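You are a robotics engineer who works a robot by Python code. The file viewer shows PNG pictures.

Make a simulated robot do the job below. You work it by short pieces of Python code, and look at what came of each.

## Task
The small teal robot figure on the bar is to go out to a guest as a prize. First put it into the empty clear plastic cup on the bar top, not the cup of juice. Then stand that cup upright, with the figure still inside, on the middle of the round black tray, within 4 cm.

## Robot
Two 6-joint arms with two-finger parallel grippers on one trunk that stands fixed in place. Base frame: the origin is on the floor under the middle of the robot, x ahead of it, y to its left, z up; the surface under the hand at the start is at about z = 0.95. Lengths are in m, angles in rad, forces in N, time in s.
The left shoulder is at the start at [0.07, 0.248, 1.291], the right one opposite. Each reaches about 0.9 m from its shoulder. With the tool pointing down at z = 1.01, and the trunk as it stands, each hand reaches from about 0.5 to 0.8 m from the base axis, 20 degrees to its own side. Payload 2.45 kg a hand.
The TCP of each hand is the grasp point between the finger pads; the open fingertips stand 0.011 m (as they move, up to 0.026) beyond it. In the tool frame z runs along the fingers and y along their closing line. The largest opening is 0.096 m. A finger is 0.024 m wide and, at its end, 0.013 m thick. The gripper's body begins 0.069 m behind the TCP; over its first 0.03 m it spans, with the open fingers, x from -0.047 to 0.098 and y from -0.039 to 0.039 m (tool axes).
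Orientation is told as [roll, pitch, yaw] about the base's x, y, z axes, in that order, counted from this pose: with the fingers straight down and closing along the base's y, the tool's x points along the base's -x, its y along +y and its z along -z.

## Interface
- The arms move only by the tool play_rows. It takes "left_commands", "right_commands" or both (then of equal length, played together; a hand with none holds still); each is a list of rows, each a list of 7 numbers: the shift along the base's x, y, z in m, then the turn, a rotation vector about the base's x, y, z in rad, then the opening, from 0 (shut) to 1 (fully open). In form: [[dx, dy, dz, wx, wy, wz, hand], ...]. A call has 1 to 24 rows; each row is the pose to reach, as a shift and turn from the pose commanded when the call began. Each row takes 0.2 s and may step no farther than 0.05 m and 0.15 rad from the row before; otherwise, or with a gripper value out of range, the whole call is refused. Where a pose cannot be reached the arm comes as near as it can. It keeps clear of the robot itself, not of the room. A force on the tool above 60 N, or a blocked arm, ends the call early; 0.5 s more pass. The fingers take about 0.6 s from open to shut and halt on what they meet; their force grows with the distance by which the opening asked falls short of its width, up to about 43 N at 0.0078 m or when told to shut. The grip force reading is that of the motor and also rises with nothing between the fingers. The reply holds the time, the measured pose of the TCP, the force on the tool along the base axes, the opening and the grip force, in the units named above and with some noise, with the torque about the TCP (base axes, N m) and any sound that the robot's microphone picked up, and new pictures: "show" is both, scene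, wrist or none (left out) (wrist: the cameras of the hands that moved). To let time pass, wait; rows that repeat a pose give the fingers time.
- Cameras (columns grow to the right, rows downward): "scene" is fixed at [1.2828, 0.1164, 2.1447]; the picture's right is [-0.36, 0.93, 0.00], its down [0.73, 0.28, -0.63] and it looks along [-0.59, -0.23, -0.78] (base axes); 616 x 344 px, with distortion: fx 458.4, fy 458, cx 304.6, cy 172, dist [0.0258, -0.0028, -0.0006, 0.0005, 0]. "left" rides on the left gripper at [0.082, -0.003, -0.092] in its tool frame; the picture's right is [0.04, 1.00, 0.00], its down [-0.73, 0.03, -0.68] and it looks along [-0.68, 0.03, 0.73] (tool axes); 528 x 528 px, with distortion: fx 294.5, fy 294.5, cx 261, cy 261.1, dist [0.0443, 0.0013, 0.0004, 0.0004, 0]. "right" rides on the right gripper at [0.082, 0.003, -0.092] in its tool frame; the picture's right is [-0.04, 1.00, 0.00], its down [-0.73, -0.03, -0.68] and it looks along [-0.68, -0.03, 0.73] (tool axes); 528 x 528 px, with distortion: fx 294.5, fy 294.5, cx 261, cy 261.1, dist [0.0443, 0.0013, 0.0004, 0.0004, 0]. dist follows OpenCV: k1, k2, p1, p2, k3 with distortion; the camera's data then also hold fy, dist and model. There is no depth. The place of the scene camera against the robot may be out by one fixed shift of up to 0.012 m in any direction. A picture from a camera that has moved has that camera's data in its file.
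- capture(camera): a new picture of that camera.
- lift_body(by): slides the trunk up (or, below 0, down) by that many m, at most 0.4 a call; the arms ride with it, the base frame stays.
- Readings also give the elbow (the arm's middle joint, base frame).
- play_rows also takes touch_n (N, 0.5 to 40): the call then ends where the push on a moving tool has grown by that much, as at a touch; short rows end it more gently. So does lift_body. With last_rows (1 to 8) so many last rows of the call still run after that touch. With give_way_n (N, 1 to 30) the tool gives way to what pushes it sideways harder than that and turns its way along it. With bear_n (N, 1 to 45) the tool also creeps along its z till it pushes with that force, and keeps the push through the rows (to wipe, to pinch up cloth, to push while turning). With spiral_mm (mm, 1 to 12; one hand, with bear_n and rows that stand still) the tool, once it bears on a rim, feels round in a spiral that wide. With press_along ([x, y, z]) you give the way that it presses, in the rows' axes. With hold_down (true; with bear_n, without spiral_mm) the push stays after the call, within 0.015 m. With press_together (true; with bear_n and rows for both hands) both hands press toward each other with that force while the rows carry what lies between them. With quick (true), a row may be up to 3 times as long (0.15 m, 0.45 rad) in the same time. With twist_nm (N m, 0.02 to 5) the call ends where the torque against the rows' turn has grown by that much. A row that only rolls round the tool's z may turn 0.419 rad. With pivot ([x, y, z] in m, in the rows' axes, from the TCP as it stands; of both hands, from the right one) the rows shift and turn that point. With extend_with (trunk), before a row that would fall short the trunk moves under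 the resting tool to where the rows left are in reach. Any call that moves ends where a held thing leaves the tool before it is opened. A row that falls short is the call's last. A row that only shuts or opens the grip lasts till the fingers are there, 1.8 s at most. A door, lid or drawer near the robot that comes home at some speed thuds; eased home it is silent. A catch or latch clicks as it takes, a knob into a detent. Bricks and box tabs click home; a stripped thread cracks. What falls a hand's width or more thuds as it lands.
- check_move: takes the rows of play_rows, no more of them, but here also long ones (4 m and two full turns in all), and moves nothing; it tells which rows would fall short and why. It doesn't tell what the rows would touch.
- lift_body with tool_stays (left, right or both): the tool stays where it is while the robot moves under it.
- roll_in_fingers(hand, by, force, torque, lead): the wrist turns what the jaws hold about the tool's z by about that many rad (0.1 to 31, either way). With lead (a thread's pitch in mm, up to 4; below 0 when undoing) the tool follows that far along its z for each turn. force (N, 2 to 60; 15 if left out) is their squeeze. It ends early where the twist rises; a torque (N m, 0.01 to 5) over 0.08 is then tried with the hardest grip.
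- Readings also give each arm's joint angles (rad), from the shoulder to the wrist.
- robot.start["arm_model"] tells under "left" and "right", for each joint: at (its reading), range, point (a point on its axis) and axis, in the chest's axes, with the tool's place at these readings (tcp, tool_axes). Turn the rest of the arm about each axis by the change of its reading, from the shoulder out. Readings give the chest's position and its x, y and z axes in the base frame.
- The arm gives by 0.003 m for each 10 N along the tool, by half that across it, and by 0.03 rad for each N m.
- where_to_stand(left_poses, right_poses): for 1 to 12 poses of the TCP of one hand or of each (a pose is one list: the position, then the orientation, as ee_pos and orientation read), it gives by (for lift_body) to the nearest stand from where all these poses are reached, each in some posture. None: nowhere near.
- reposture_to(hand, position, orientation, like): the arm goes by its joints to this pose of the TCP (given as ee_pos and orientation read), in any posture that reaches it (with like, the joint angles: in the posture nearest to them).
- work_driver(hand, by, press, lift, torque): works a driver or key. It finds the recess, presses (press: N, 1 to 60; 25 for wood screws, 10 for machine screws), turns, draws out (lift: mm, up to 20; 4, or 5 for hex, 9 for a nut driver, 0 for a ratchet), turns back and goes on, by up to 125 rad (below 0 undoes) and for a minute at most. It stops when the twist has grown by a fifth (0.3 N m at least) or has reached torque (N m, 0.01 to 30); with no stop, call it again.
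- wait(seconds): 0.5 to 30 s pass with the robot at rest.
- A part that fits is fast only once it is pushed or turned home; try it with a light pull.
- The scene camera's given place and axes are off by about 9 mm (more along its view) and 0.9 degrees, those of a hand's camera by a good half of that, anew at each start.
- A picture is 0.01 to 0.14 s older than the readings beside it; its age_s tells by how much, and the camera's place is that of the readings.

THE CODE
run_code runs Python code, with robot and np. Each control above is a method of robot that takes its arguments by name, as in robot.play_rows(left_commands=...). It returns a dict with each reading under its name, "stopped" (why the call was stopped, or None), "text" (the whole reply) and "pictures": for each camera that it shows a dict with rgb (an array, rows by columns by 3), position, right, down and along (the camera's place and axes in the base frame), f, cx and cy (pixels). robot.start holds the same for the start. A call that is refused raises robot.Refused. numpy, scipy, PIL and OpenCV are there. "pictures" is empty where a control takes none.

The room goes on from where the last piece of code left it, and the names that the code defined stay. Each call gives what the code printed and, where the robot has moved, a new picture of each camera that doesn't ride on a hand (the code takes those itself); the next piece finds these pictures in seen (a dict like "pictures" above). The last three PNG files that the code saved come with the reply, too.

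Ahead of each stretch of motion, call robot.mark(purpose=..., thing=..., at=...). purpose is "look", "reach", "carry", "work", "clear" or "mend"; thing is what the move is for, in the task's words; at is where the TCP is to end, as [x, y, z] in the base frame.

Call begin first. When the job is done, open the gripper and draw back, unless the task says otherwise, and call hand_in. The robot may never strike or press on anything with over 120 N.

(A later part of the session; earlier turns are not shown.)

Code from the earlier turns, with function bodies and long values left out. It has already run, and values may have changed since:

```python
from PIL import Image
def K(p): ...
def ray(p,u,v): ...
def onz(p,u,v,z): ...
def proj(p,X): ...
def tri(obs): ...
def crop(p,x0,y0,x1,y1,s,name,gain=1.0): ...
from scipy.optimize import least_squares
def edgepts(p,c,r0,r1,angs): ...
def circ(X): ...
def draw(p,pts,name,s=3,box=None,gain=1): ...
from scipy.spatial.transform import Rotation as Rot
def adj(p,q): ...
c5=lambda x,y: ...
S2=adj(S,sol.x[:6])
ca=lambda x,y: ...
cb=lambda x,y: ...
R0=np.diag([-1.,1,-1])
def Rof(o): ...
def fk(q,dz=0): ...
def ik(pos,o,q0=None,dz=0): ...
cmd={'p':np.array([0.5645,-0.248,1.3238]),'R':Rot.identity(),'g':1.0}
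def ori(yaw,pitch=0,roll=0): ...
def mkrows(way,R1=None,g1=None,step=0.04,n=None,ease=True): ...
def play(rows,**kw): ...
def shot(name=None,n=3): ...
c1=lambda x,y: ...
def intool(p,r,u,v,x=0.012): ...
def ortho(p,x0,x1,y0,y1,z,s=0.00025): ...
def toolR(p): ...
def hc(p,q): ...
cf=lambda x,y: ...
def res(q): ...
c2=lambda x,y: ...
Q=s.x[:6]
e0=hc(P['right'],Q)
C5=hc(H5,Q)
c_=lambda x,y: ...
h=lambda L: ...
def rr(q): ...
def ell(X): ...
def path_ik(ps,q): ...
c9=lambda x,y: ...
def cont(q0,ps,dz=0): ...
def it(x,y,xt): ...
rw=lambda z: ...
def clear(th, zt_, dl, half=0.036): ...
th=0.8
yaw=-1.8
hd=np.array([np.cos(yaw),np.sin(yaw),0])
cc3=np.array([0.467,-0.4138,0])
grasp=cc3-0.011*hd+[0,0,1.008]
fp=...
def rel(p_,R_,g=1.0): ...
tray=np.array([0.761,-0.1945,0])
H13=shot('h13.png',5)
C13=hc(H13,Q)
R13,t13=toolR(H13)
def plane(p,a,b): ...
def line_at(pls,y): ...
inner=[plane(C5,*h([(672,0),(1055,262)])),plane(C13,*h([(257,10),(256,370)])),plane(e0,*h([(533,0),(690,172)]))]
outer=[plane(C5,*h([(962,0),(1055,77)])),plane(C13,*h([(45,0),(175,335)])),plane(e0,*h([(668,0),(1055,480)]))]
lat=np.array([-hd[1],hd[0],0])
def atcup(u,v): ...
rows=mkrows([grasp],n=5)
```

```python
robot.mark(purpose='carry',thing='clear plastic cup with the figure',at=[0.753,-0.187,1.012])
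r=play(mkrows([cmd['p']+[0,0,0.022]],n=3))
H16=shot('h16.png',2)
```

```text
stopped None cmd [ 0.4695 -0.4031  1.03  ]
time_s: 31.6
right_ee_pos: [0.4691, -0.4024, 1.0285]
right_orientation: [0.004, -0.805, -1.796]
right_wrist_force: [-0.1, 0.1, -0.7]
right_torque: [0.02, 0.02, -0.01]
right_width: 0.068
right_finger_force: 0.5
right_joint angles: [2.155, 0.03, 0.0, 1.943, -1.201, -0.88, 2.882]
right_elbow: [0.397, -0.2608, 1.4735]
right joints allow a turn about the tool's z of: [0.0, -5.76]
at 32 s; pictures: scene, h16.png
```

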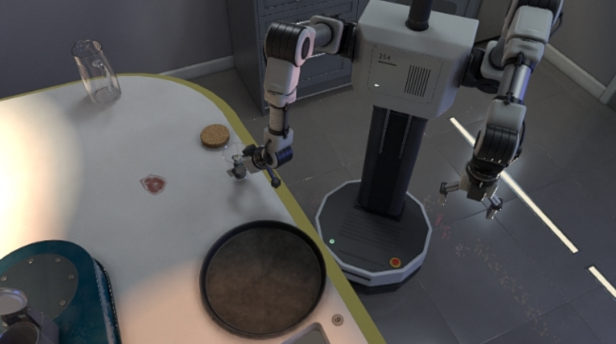

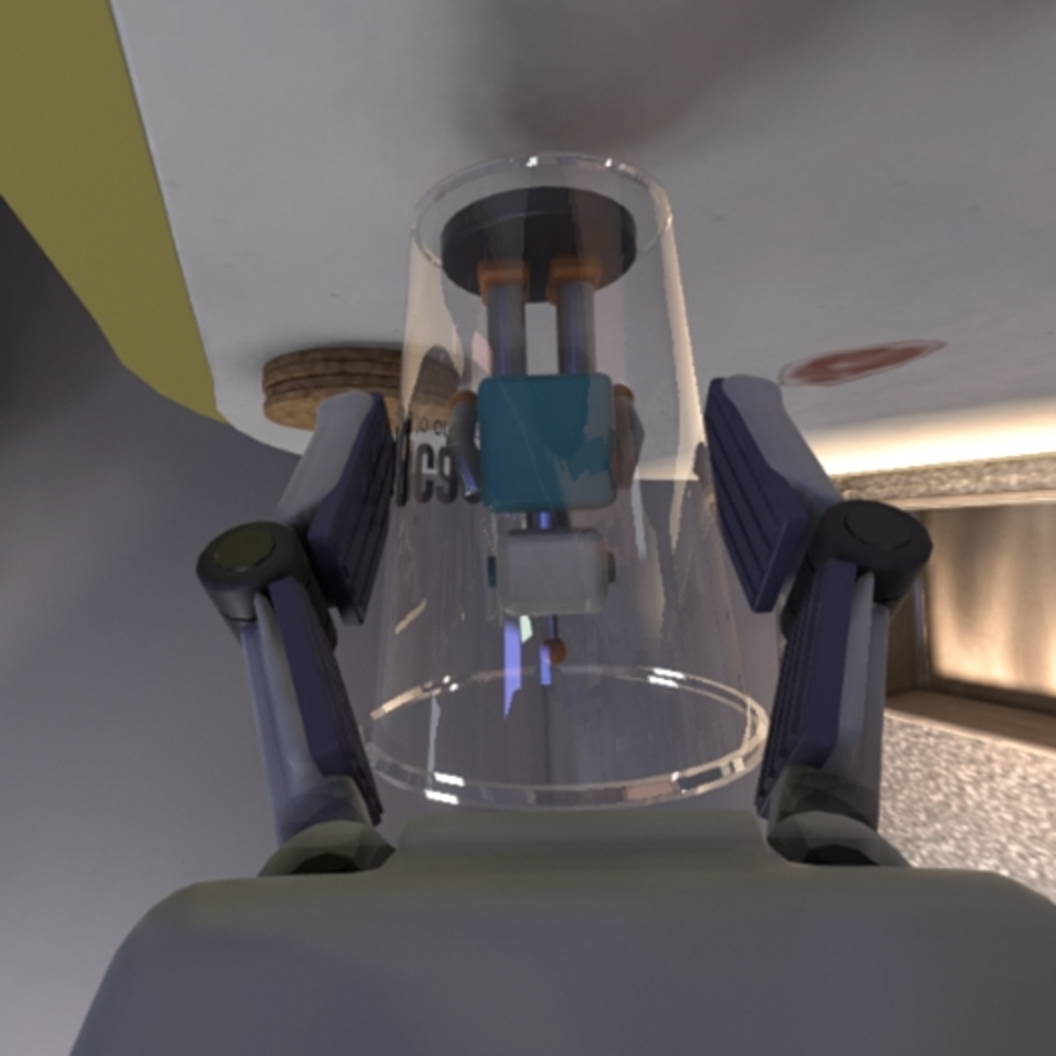

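```python
yt=-0.8;ht=np.array([np.cos(yt),np.sin(yt),0]);end=tray-0.0115*ht+[0.001,0,1.034]
p0=cmd['p'].copy();rows=[];n=20
for i in range(1,n+1):
    t=i/n;k=3*t**2-2*t**3
    p_=p0+(end-p0)*k;p_[2]+=0.032*np.sin(np.pi*t)**0.8
    rows.append(rel(p_,ori(yaw+(yt-yaw)*k,-th),0.71))
print(np.round(np.array(rows)[:,:3]+p0,3)[::2]);txt=robot.check_move(right_commands=rows)['text'];print(txt)
if 'every row' in txt:
    r=play(rows)
    H17=shot('h17.png',2)
```

```text
[[ 0.472 -0.402  1.037]
 [ 0.487 -0.39   1.047]
 [ 0.514 -0.369  1.055]
 [ 0.55  -0.342  1.06 ]
 [ 0.59  -0.311  1.063]
 [ 0.633 -0.278  1.064]
 [ 0.674 -0.247  1.062]
 [ 0.71  -0.22   1.058]
 [ 0.737 -0.199  1.051]
 [ 0.752 -0.188  1.041]]
every row is in reach
stopped None cmd [ 0.754  -0.1863  1.034 ]
time_s: 36.7
right_ee_pos: [0.7527, -0.1856, 1.0329]
right_orientation: [0.004, -0.802, -0.8]
right_wrist_force: [0.5, 0.3, -0.6]
right_torque: [-0.01, 0.0, -0.03]
right_width: 0.068
right_finger_force: 1.1
right_joint angles: [1.93, -0.325, 0.0, 1.168, -1.114, -0.672, 2.011]
right_elbow: [0.4134, -0.1264, 1.3887]
right joints allow a turn about the tool's z of: [0.873, -4.887]
at 37 s; pictures: scene, h17.png
```

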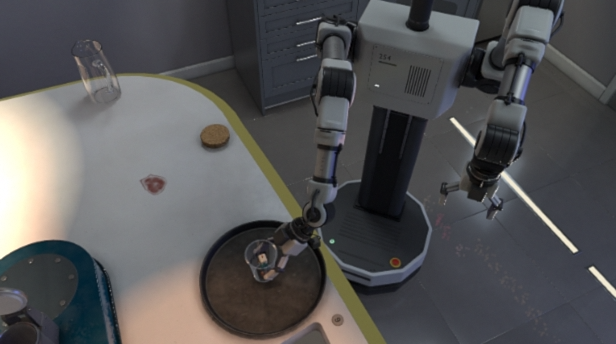

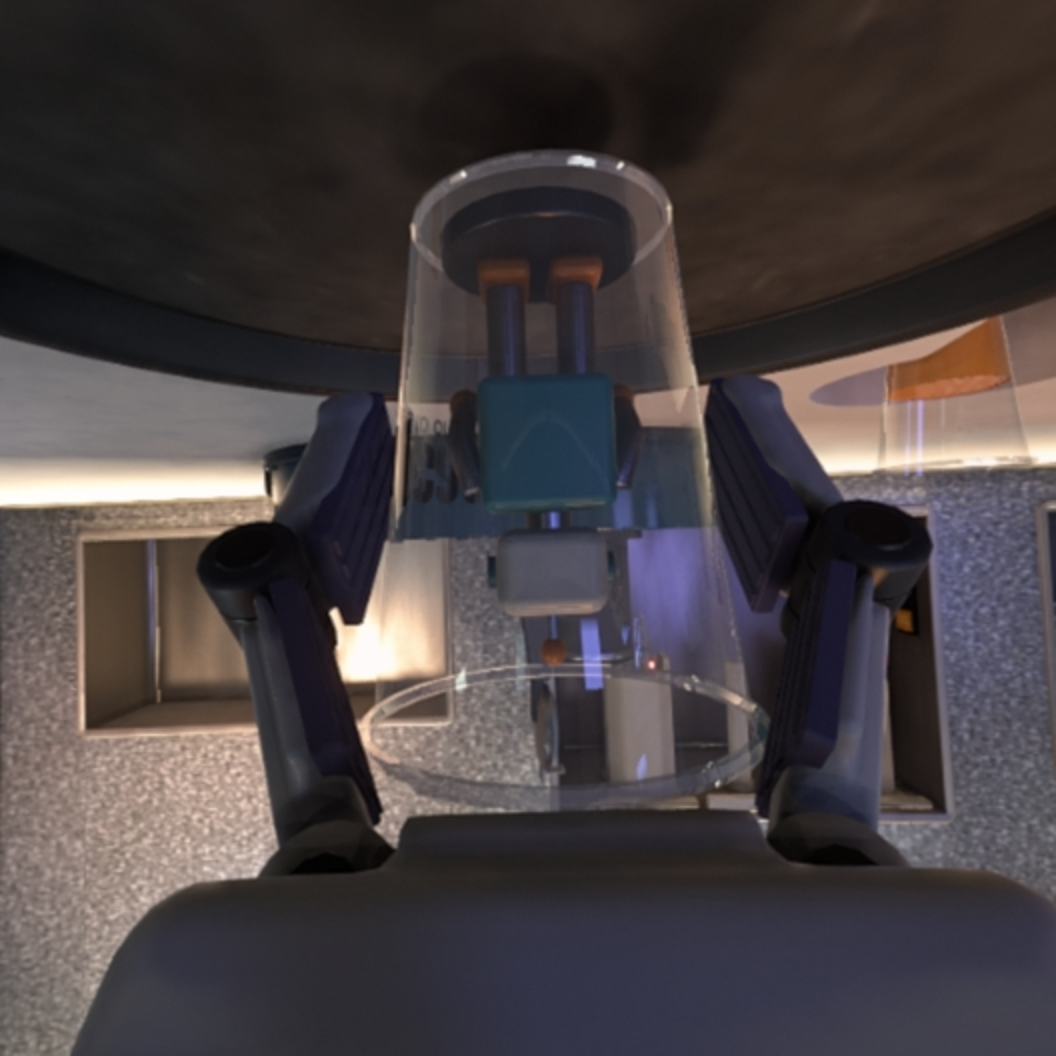

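```python
C17=hc(H17,Q)
f17=h([(0,249),(100,283),(200,312),(300,334),(398,350),(700,335),(800,310),(900,277),(1000,235),(1055,208)])
f0=[(180+(x+.5)/4-.5,60+(y+.5)/4-.5) for x,y in[(115,500),(140,370),(230,240),(700,175),(810,280),(850,420),(835,560),(760,690),(620,780),(460,805),(300,775),(180,690),(125,590)]]
def rr(q):
    o_=[]
    for C,L,w in((C17,f17,1/0.002),(e0,f0,1/0.002)):
        X=np.array([onz(C,u,v,q[2]) for u,v in L]);o_.append(w*(np.hypot(X[:,0]-q[0],X[:,1]-q[1])-q[3]))
    return np.concatenate(o_)
s=least_squares(rr,[0.76,-0.195,0.958,0.16]);print(s.x.round(4),np.abs(s.fun).mean()*0.002)
draw(H17,f17,'a.png',2,(0,60,528,240),2.5)
R17,t17=toolR(H17);print(t17,t17+0.0115*ht)
```

```text
[ 0.7631 -0.1916  0.9564  0.1591] 0.0019520032123953642
[ 0.75454647 -0.18566132  1.03322658] [ 0.76255859 -0.19391092  1.03322658]
at 37 s; pictures: a.png
```

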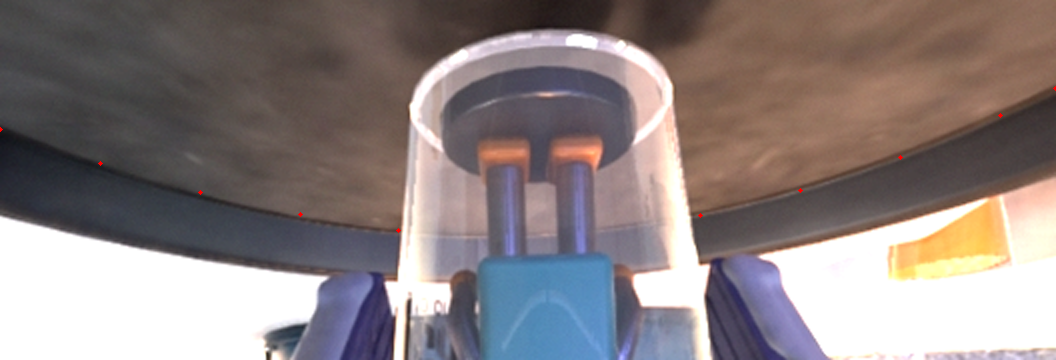

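```python
r=play(mkrows([[cmd['p'][0],cmd['p'][1],1.0095]],n=6),touch_n=1.5)
H18=shot('h18.png',3)
d=H18['rgb'].astype(float)
for nm,Hh in(('hover',H17),('down',H18)):
    sub=Hh['rgb'][315:337,266:288].astype(float);w=np.clip(sub[...,0]-sub[...,2]-10,0,None)
    yy,xx=np.mgrid[315:337,266:288];print(nm,(w*xx).sum()/w.sum(),(w*yy).sum()/w.sum())
```

```text
stopped None cmd [ 0.754  -0.1863  1.0095]
time_s: 38.3
right_ee_pos: [0.7529, -0.1849, 1.0095]
right_orientation: [0.004, -0.802, -0.8]
right_wrist_force: [0.1, 0.5, -0.3]
right_torque: [0.03, 0.04, -0.03]
right_width: 0.0676
right_finger_force: 0.0
right_joint angles: [1.873, -0.319, 0.0, 1.134, -1.155, -0.677, 2.049]
right_elbow: [0.4211, -0.1309, 1.3668]
right joints allow a turn about the tool's z of: [0.873, -5.061]
hover 276.4639199809478 327.0945463205525
down 276.34115426105717 332.7686084142395
at 38 s; pictures: scene, h18.png
```

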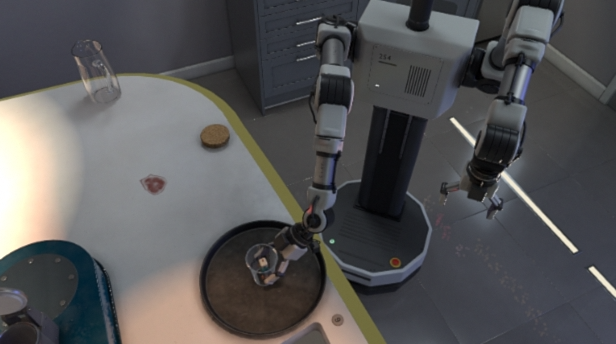

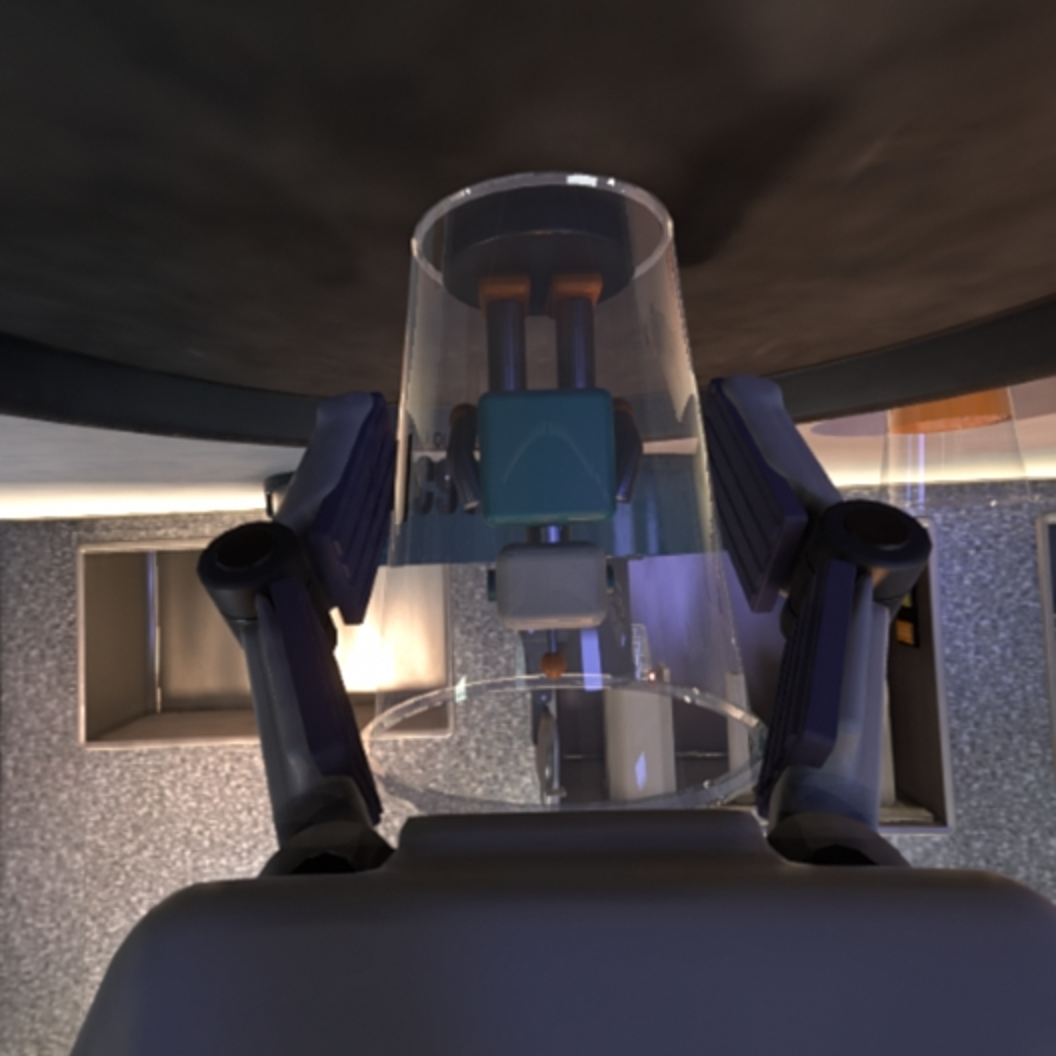

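```python
tz=cmd['R'].as_matrix()@R0@[0,0,1];p0=cmd['p'].copy()
fin=p0-0.12*ht+[0,0,0.135]
rows=[[0,0,0,0,0,0,1.0]]
cmd['g']=1.0
rows+=mkrows([p0-0.03*ht+[0,0,0.02],p0-0.07*ht+[0,0,0.06],fin],n=7)
print(robot.check_move(right_commands=rows)['text'])
robot.mark(purpose='clear',thing='clear plastic cup with the figure',at=[float(x) for x in fin])
r=play(rows)
H19=shot('h19.png',4)
fr=[robot.capture(camera='scene')['pictures']['scene']['rgb'].astype(float) for i in range(4)]
Se=dict(S2);Se['rgb']=np.mean(fr,0).astype(np.uint8)
draw(Se,proj(Se,[[0.762,-0.193,0.958]]),'a.png',6,(180,200,360,344),1.6)
```

```text
right hand would fall short: row 4, 5, 6, 7, 8 (row 4: the arm would meet the robot's body; short by 0.031 m and 0.0 rad; no clear posture reaches the last pose from here; with extend_with the robot looks for a place from which the rows are in reach)
stopped None cmd [ 0.6704 -0.1002  1.1445]
time_s: 40.0
right_ee_pos: [0.7272, -0.1592, 1.0357]
right_orientation: [0.003, -0.802, -0.798]
right_wrist_force: [0.9, 0.9, 0.1]
right_torque: [-0.02, 0.03, 0.02]
right_width: 0.0958
right_finger_force: 0.0
right_joint angles: [1.981, -0.4, 0.0, 1.264, -1.096, -0.66, 2.086]
right_elbow: [0.3988, -0.1029, 1.4032]
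right hand out of reach, approached as far as the arm can: row 4 (row 4: the arm would meet the robot's body; short by 0.031 m and 0.0 rad)
right joints allow a turn about the tool's z of: [0.873, -5.061]
at 40 s; pictures: scene, h19.png, a.png
```

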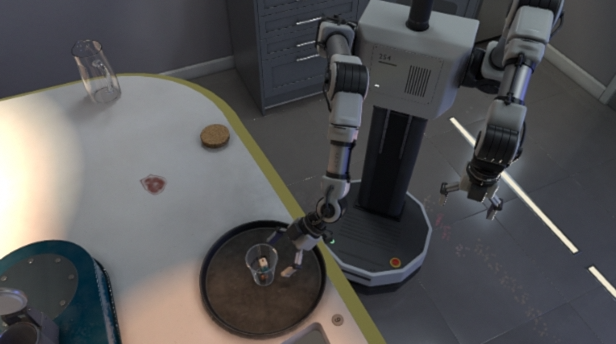

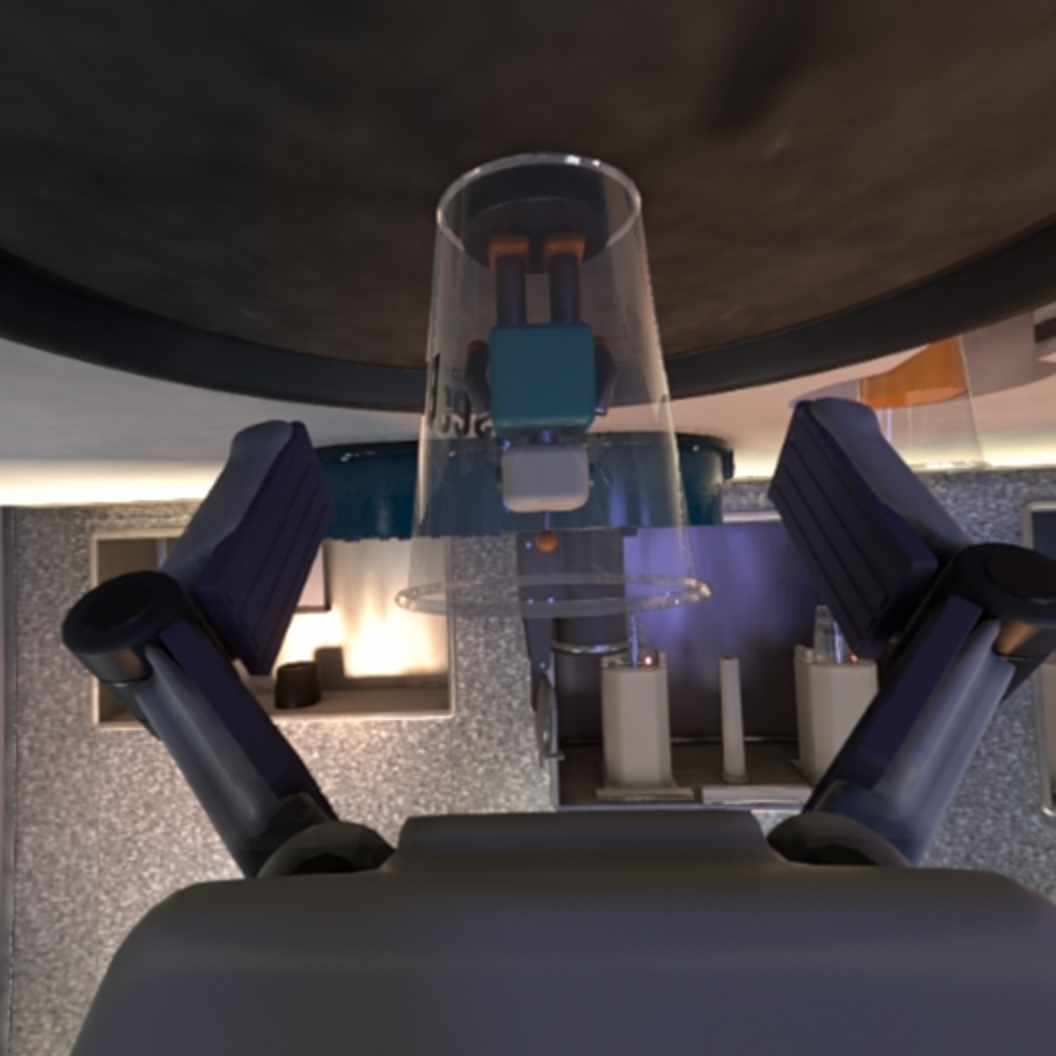

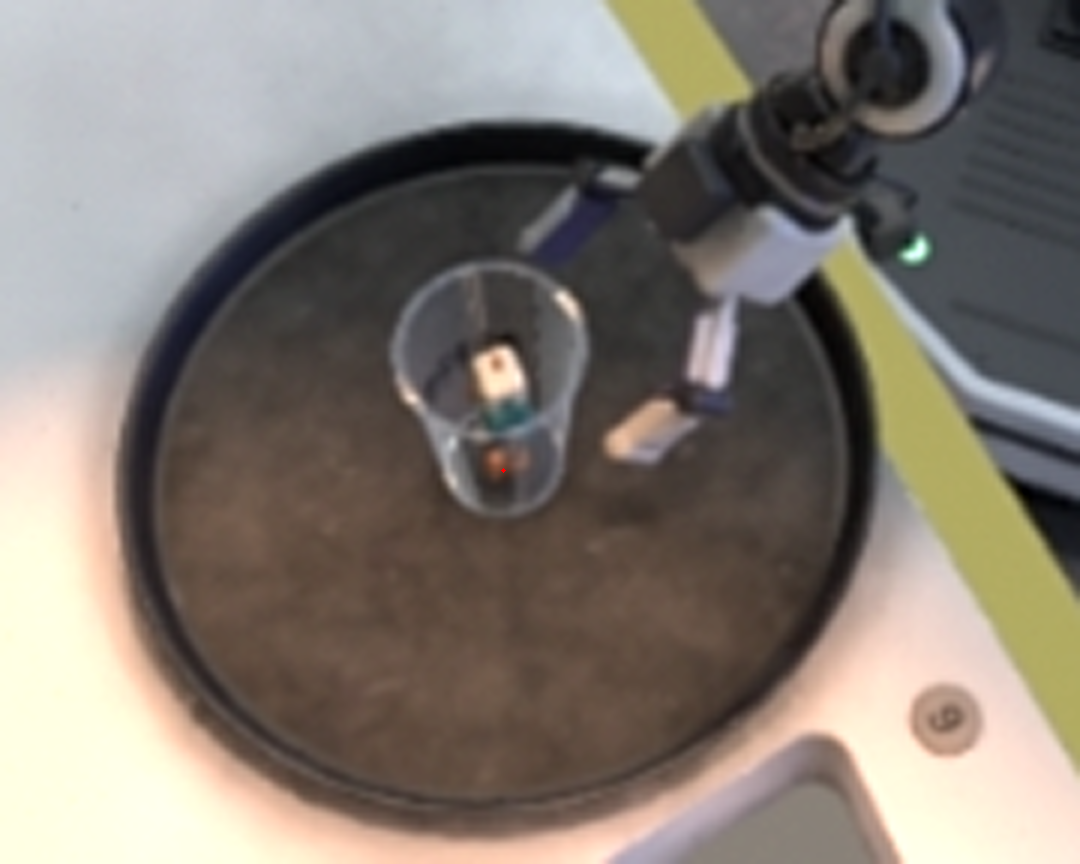

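```python
cmd['p']=np.array(r['right_ee_pos'])+[0.001,0,0];cmd['R']=ori(-0.8,-0.8);p0=cmd['p'].copy()
print(robot.check_move(right_commands=[[0,0,0,0,0,0,1.0]])['text'])
fin=np.array([0.67,-0.2,1.19]);n=8
rows=mkrows([p0+[-0.003,0,0.08],fin],n=n)
for i in range(n):
    k=((i+1)/n);k=3*k**2-2*k**3
    rows[i][3:6]=[float(x) for x in (ori(-0.8+0.45*k,-0.8+0.3*k)*cmd['R'].inv()).as_rotvec()]
cx=np.array([0.7615,-0.193])
for rw_ in rows:
    p_=cmd['p']+rw_[:3];R_=(Rot.from_rotvec(rw_[3:6])*cmd['R']).as_matrix()@R0;X=p_+fp[[i for i in range(len(fp)) if abs(fp[i,1])!=0.041]]@R_.T
    dr=np.hypot(X[:,0]-cx[0],X[:,1]-cx[1])-0.0435;dz=X[:,2]-1.064
    print(p_.round(3),'clear',np.min(np.hypot(np.maximum(dr,0),np.maximum(dz,0))).round(4))
txt=robot.check_move(right_commands=rows)['text'];print(txt)
```

```text
every row is in reach
[ 0.728 -0.159  1.051] clear 0.013
[ 0.727 -0.159  1.072] clear 0.0142
[ 0.724 -0.161  1.097] clear 0.0296
[ 0.716 -0.166  1.122] clear 0.0497
[ 0.703 -0.176  1.145] clear 0.0699
[ 0.69  -0.185  1.164] clear 0.0894
[ 0.678 -0.194  1.179] clear 0.1065
[ 0.67 -0.2   1.19] clear 0.1186
right hand would fall short: row 1, 2, 3, 4, 5, 6, 7, 8 (row 1: the arm would meet the robot's body; short by 0.006 m and 0.0 rad; another posture of the arm reaches the last pose; with extend_with the robot looks for a place from which the rows are in reach)
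at 40 s; pictures: scene
```

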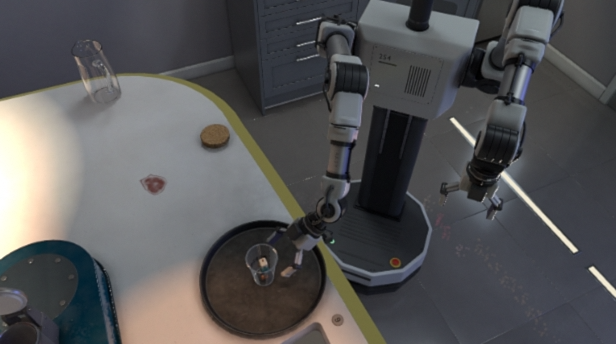

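```python
rows=mkrows([p0+[-0.003,-0.002,0.08],fin],n=n)
for i in range(n):
    k=((i+1)/n);k=1-(1-k)**1.3
    rows[i][3:6]=[float(x) for x in (ori(-0.8+0.55*k,-0.8+0.35*k)*cmd['R'].inv()).as_rotvec()]
cl=[]
for rw_ in rows:
    p_=cmd['p']+rw_[:3];R_=(Rot.from_rotvec(rw_[3:6])*cmd['R']).as_matrix()@R0;X=p_+fp[[i for i in range(len(fp)) if abs(fp[i,1])!=0.041]]@R_.T
    dr=np.hypot(X[:,0]-cx[0],X[:,1]-cx[1])-0.0435;dz=X[:,2]-1.064
    cl.append(np.min(np.hypot(np.maximum(dr,0),np.maximum(dz,0))).round(4))
print(cl)
txt=robot.check_move(right_commands=rows)['text'];print(txt)
if 'every row' in txt and min(cl)>0.006:
    robot.mark(purpose='clear',thing='clear plastic cup with the figure',at=[float(x) for x in fin])
    r=play(rows)
    H20=shot('h20.png',4)
    fr=[robot.capture(camera='scene')['pictures']['scene']['rgb'].astype(float) for i in range(4)]
    Se=dict(S2);Se['rgb']=np.mean(fr,0).astype(np.uint8)
    Image.fromarray(Se['rgb']).resize((1848,1032),Image.LANCZOS).save('a.png')
```

```text
[np.float64(0.0103), np.float64(0.0103), np.float64(0.0271), np.float64(0.0501), np.float64(0.0713), np.float64(0.0909), np.float64(0.1083), np.float64(0.1211)]
every row is in reach
stopped None cmd [ 0.67 -0.2   1.19]
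time_s: 42.1
right_ee_pos: [0.6692, -0.2006, 1.1898]
right_orientation: [0.002, -0.453, -0.246]
right_wrist_force: [-0.1, 0.5, 0.1]
right_torque: [0.0, 0.0, 0.01]
right_width: 0.0958
right_finger_force: 0.0
right_joint angles: [2.475, -0.178, 0.0, 1.632, -0.065, -0.408, 0.442]
right_elbow: [0.3244, -0.178, 1.56]
right joints allow a turn about the tool's z of: [2.443, -3.316]
at 42 s; pictures: scene, h20.png, a.png
```

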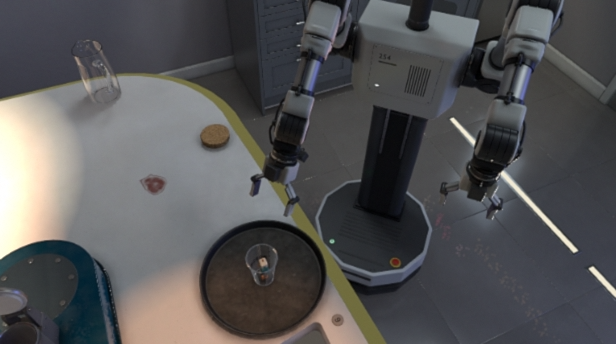

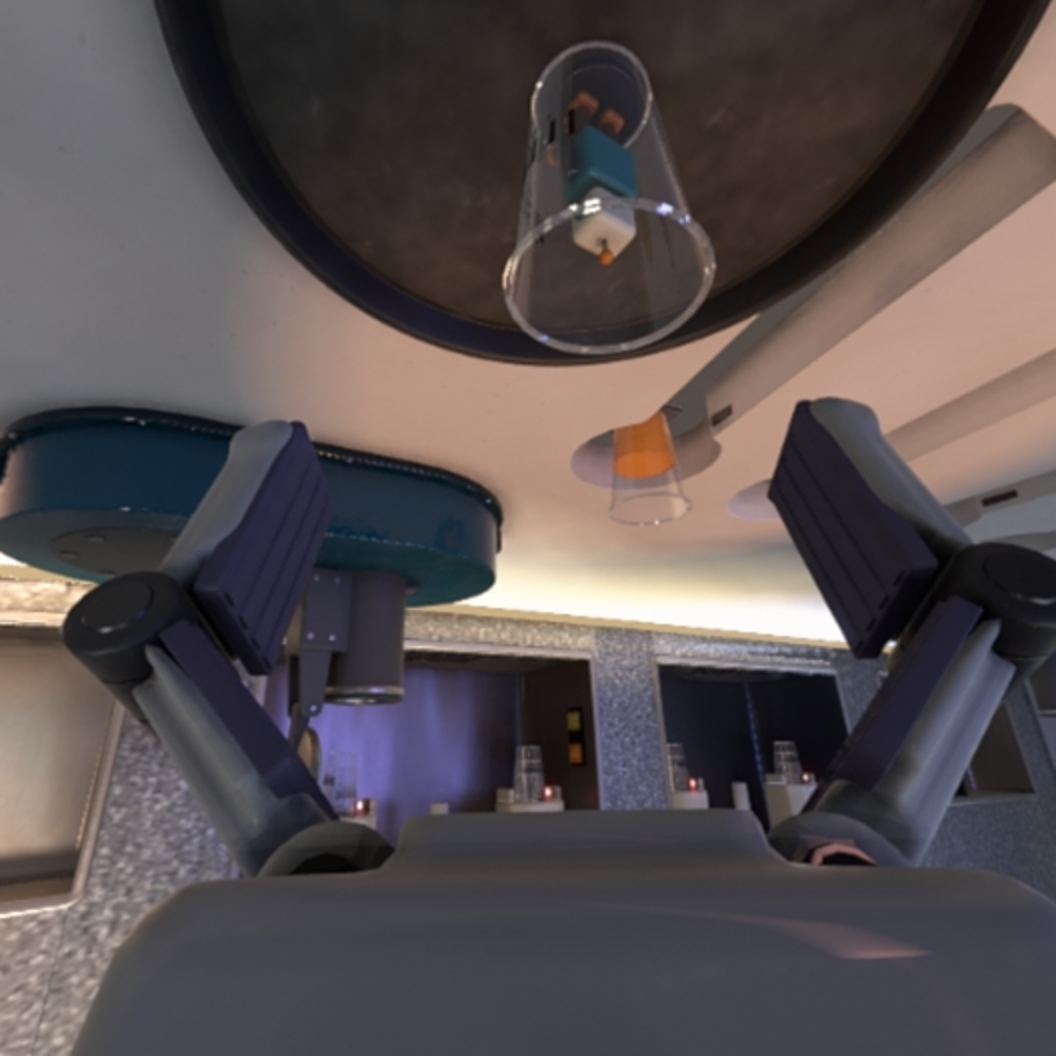

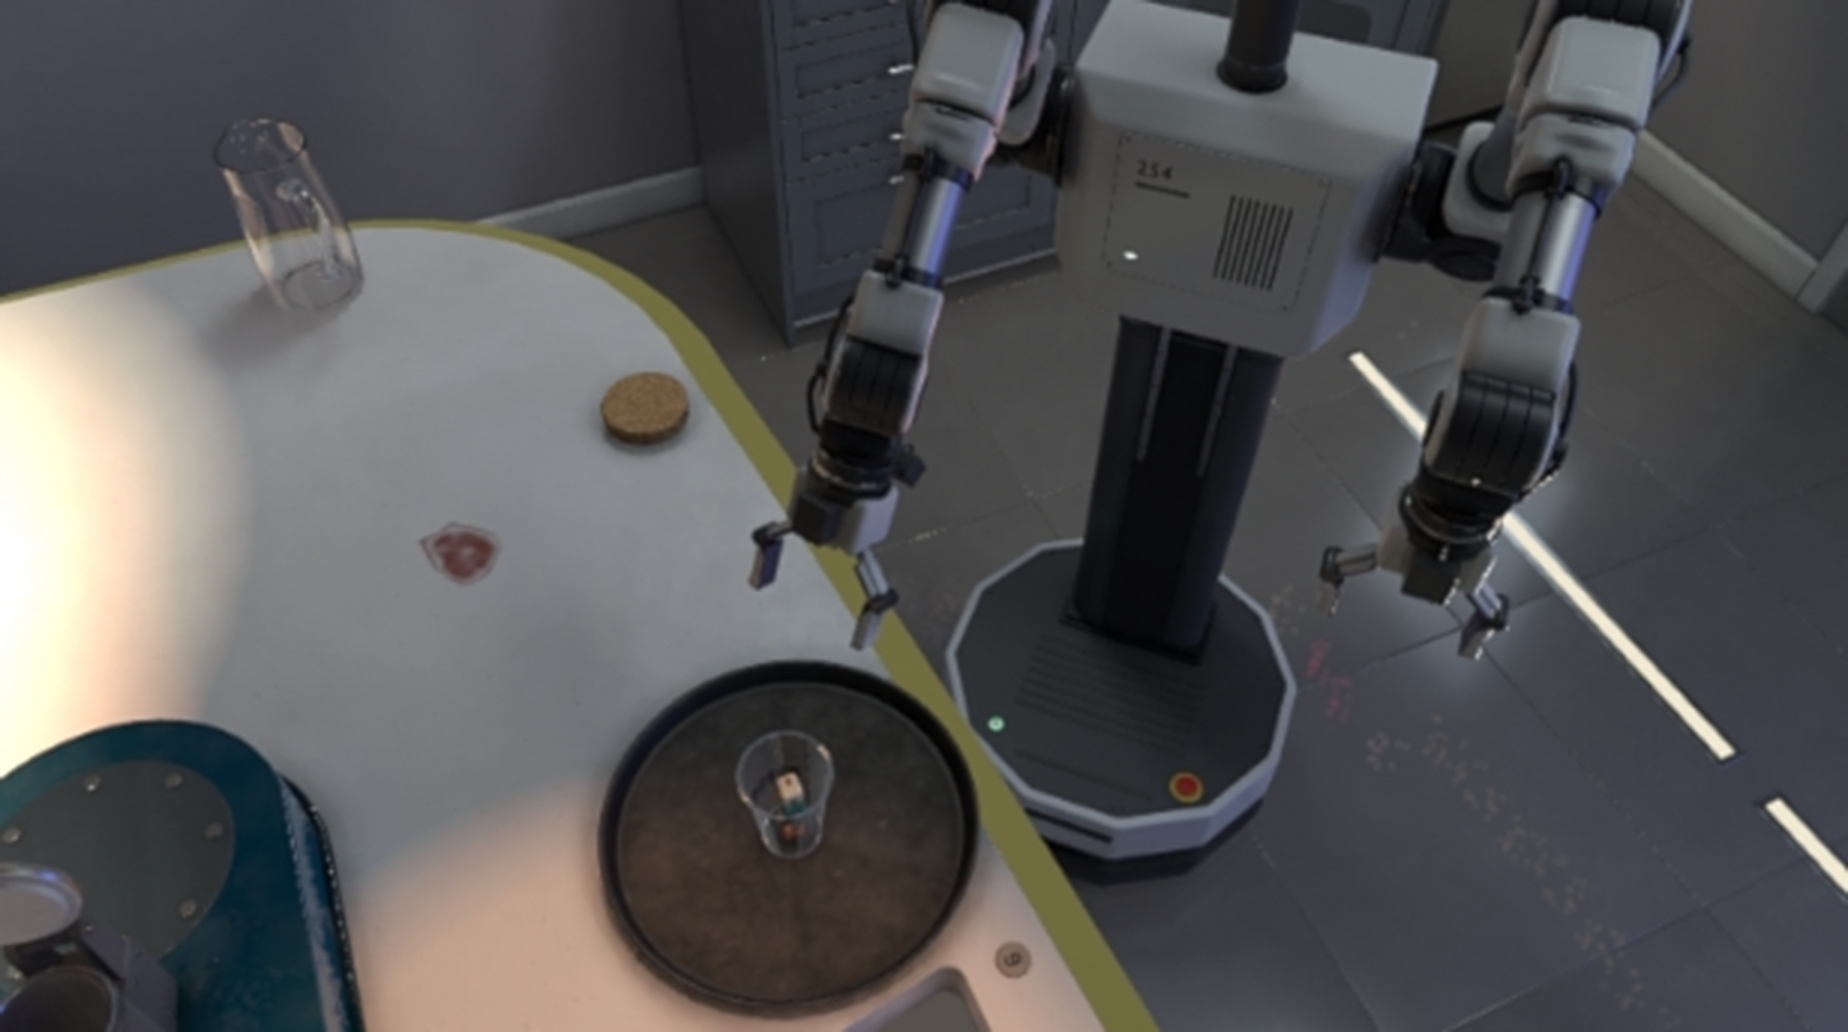

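```python
C20=hc(H20,Q)
cb_=circ(np.array([onz(C20,u,v,0.960) for u,v in h([(531,105),(540,73),(565,50),(597,41),(630,50),(650,78),(651,105),(640,133)])]))
tr_=circ(np.array([onz(C20,u,v,0.976) for u,v in h([(157,0),(172,65),(205,140),(260,220),(330,290),(420,342),(540,366),(700,342),(800,290),(900,208),(980,110),(1048,5)])]))
print(cb_,tr_,'offset',np.linalg.norm(cb_[0][:2]-tr_[0][:2]))
print(ell(np.array([onz(C20,u,v,1.063) for u,v in h([(502,283),(515,245),(560,208),(620,197),(675,207),(707,237),(716,270),(700,308),(660,341),(595,355),(540,342),(511,315)])])))
```

```text
(array([ 0.76339588, -0.19423417,  0.02817991]), np.float64(0.00015337413142762699)) (array([ 0.76477444, -0.19578671,  0.17419707]), np.float64(0.0006278550585131909)) offset 0.0020762473645288583
(array([ 7.646e-01, -1.938e-01,  4.350e-02,  3.000e-04,  1.400e-03]), np.float64(0.00021))
at 42 s; pictures: none, as the robot has not moved
```

Request:
hand_in()

```text
Handed in.
```

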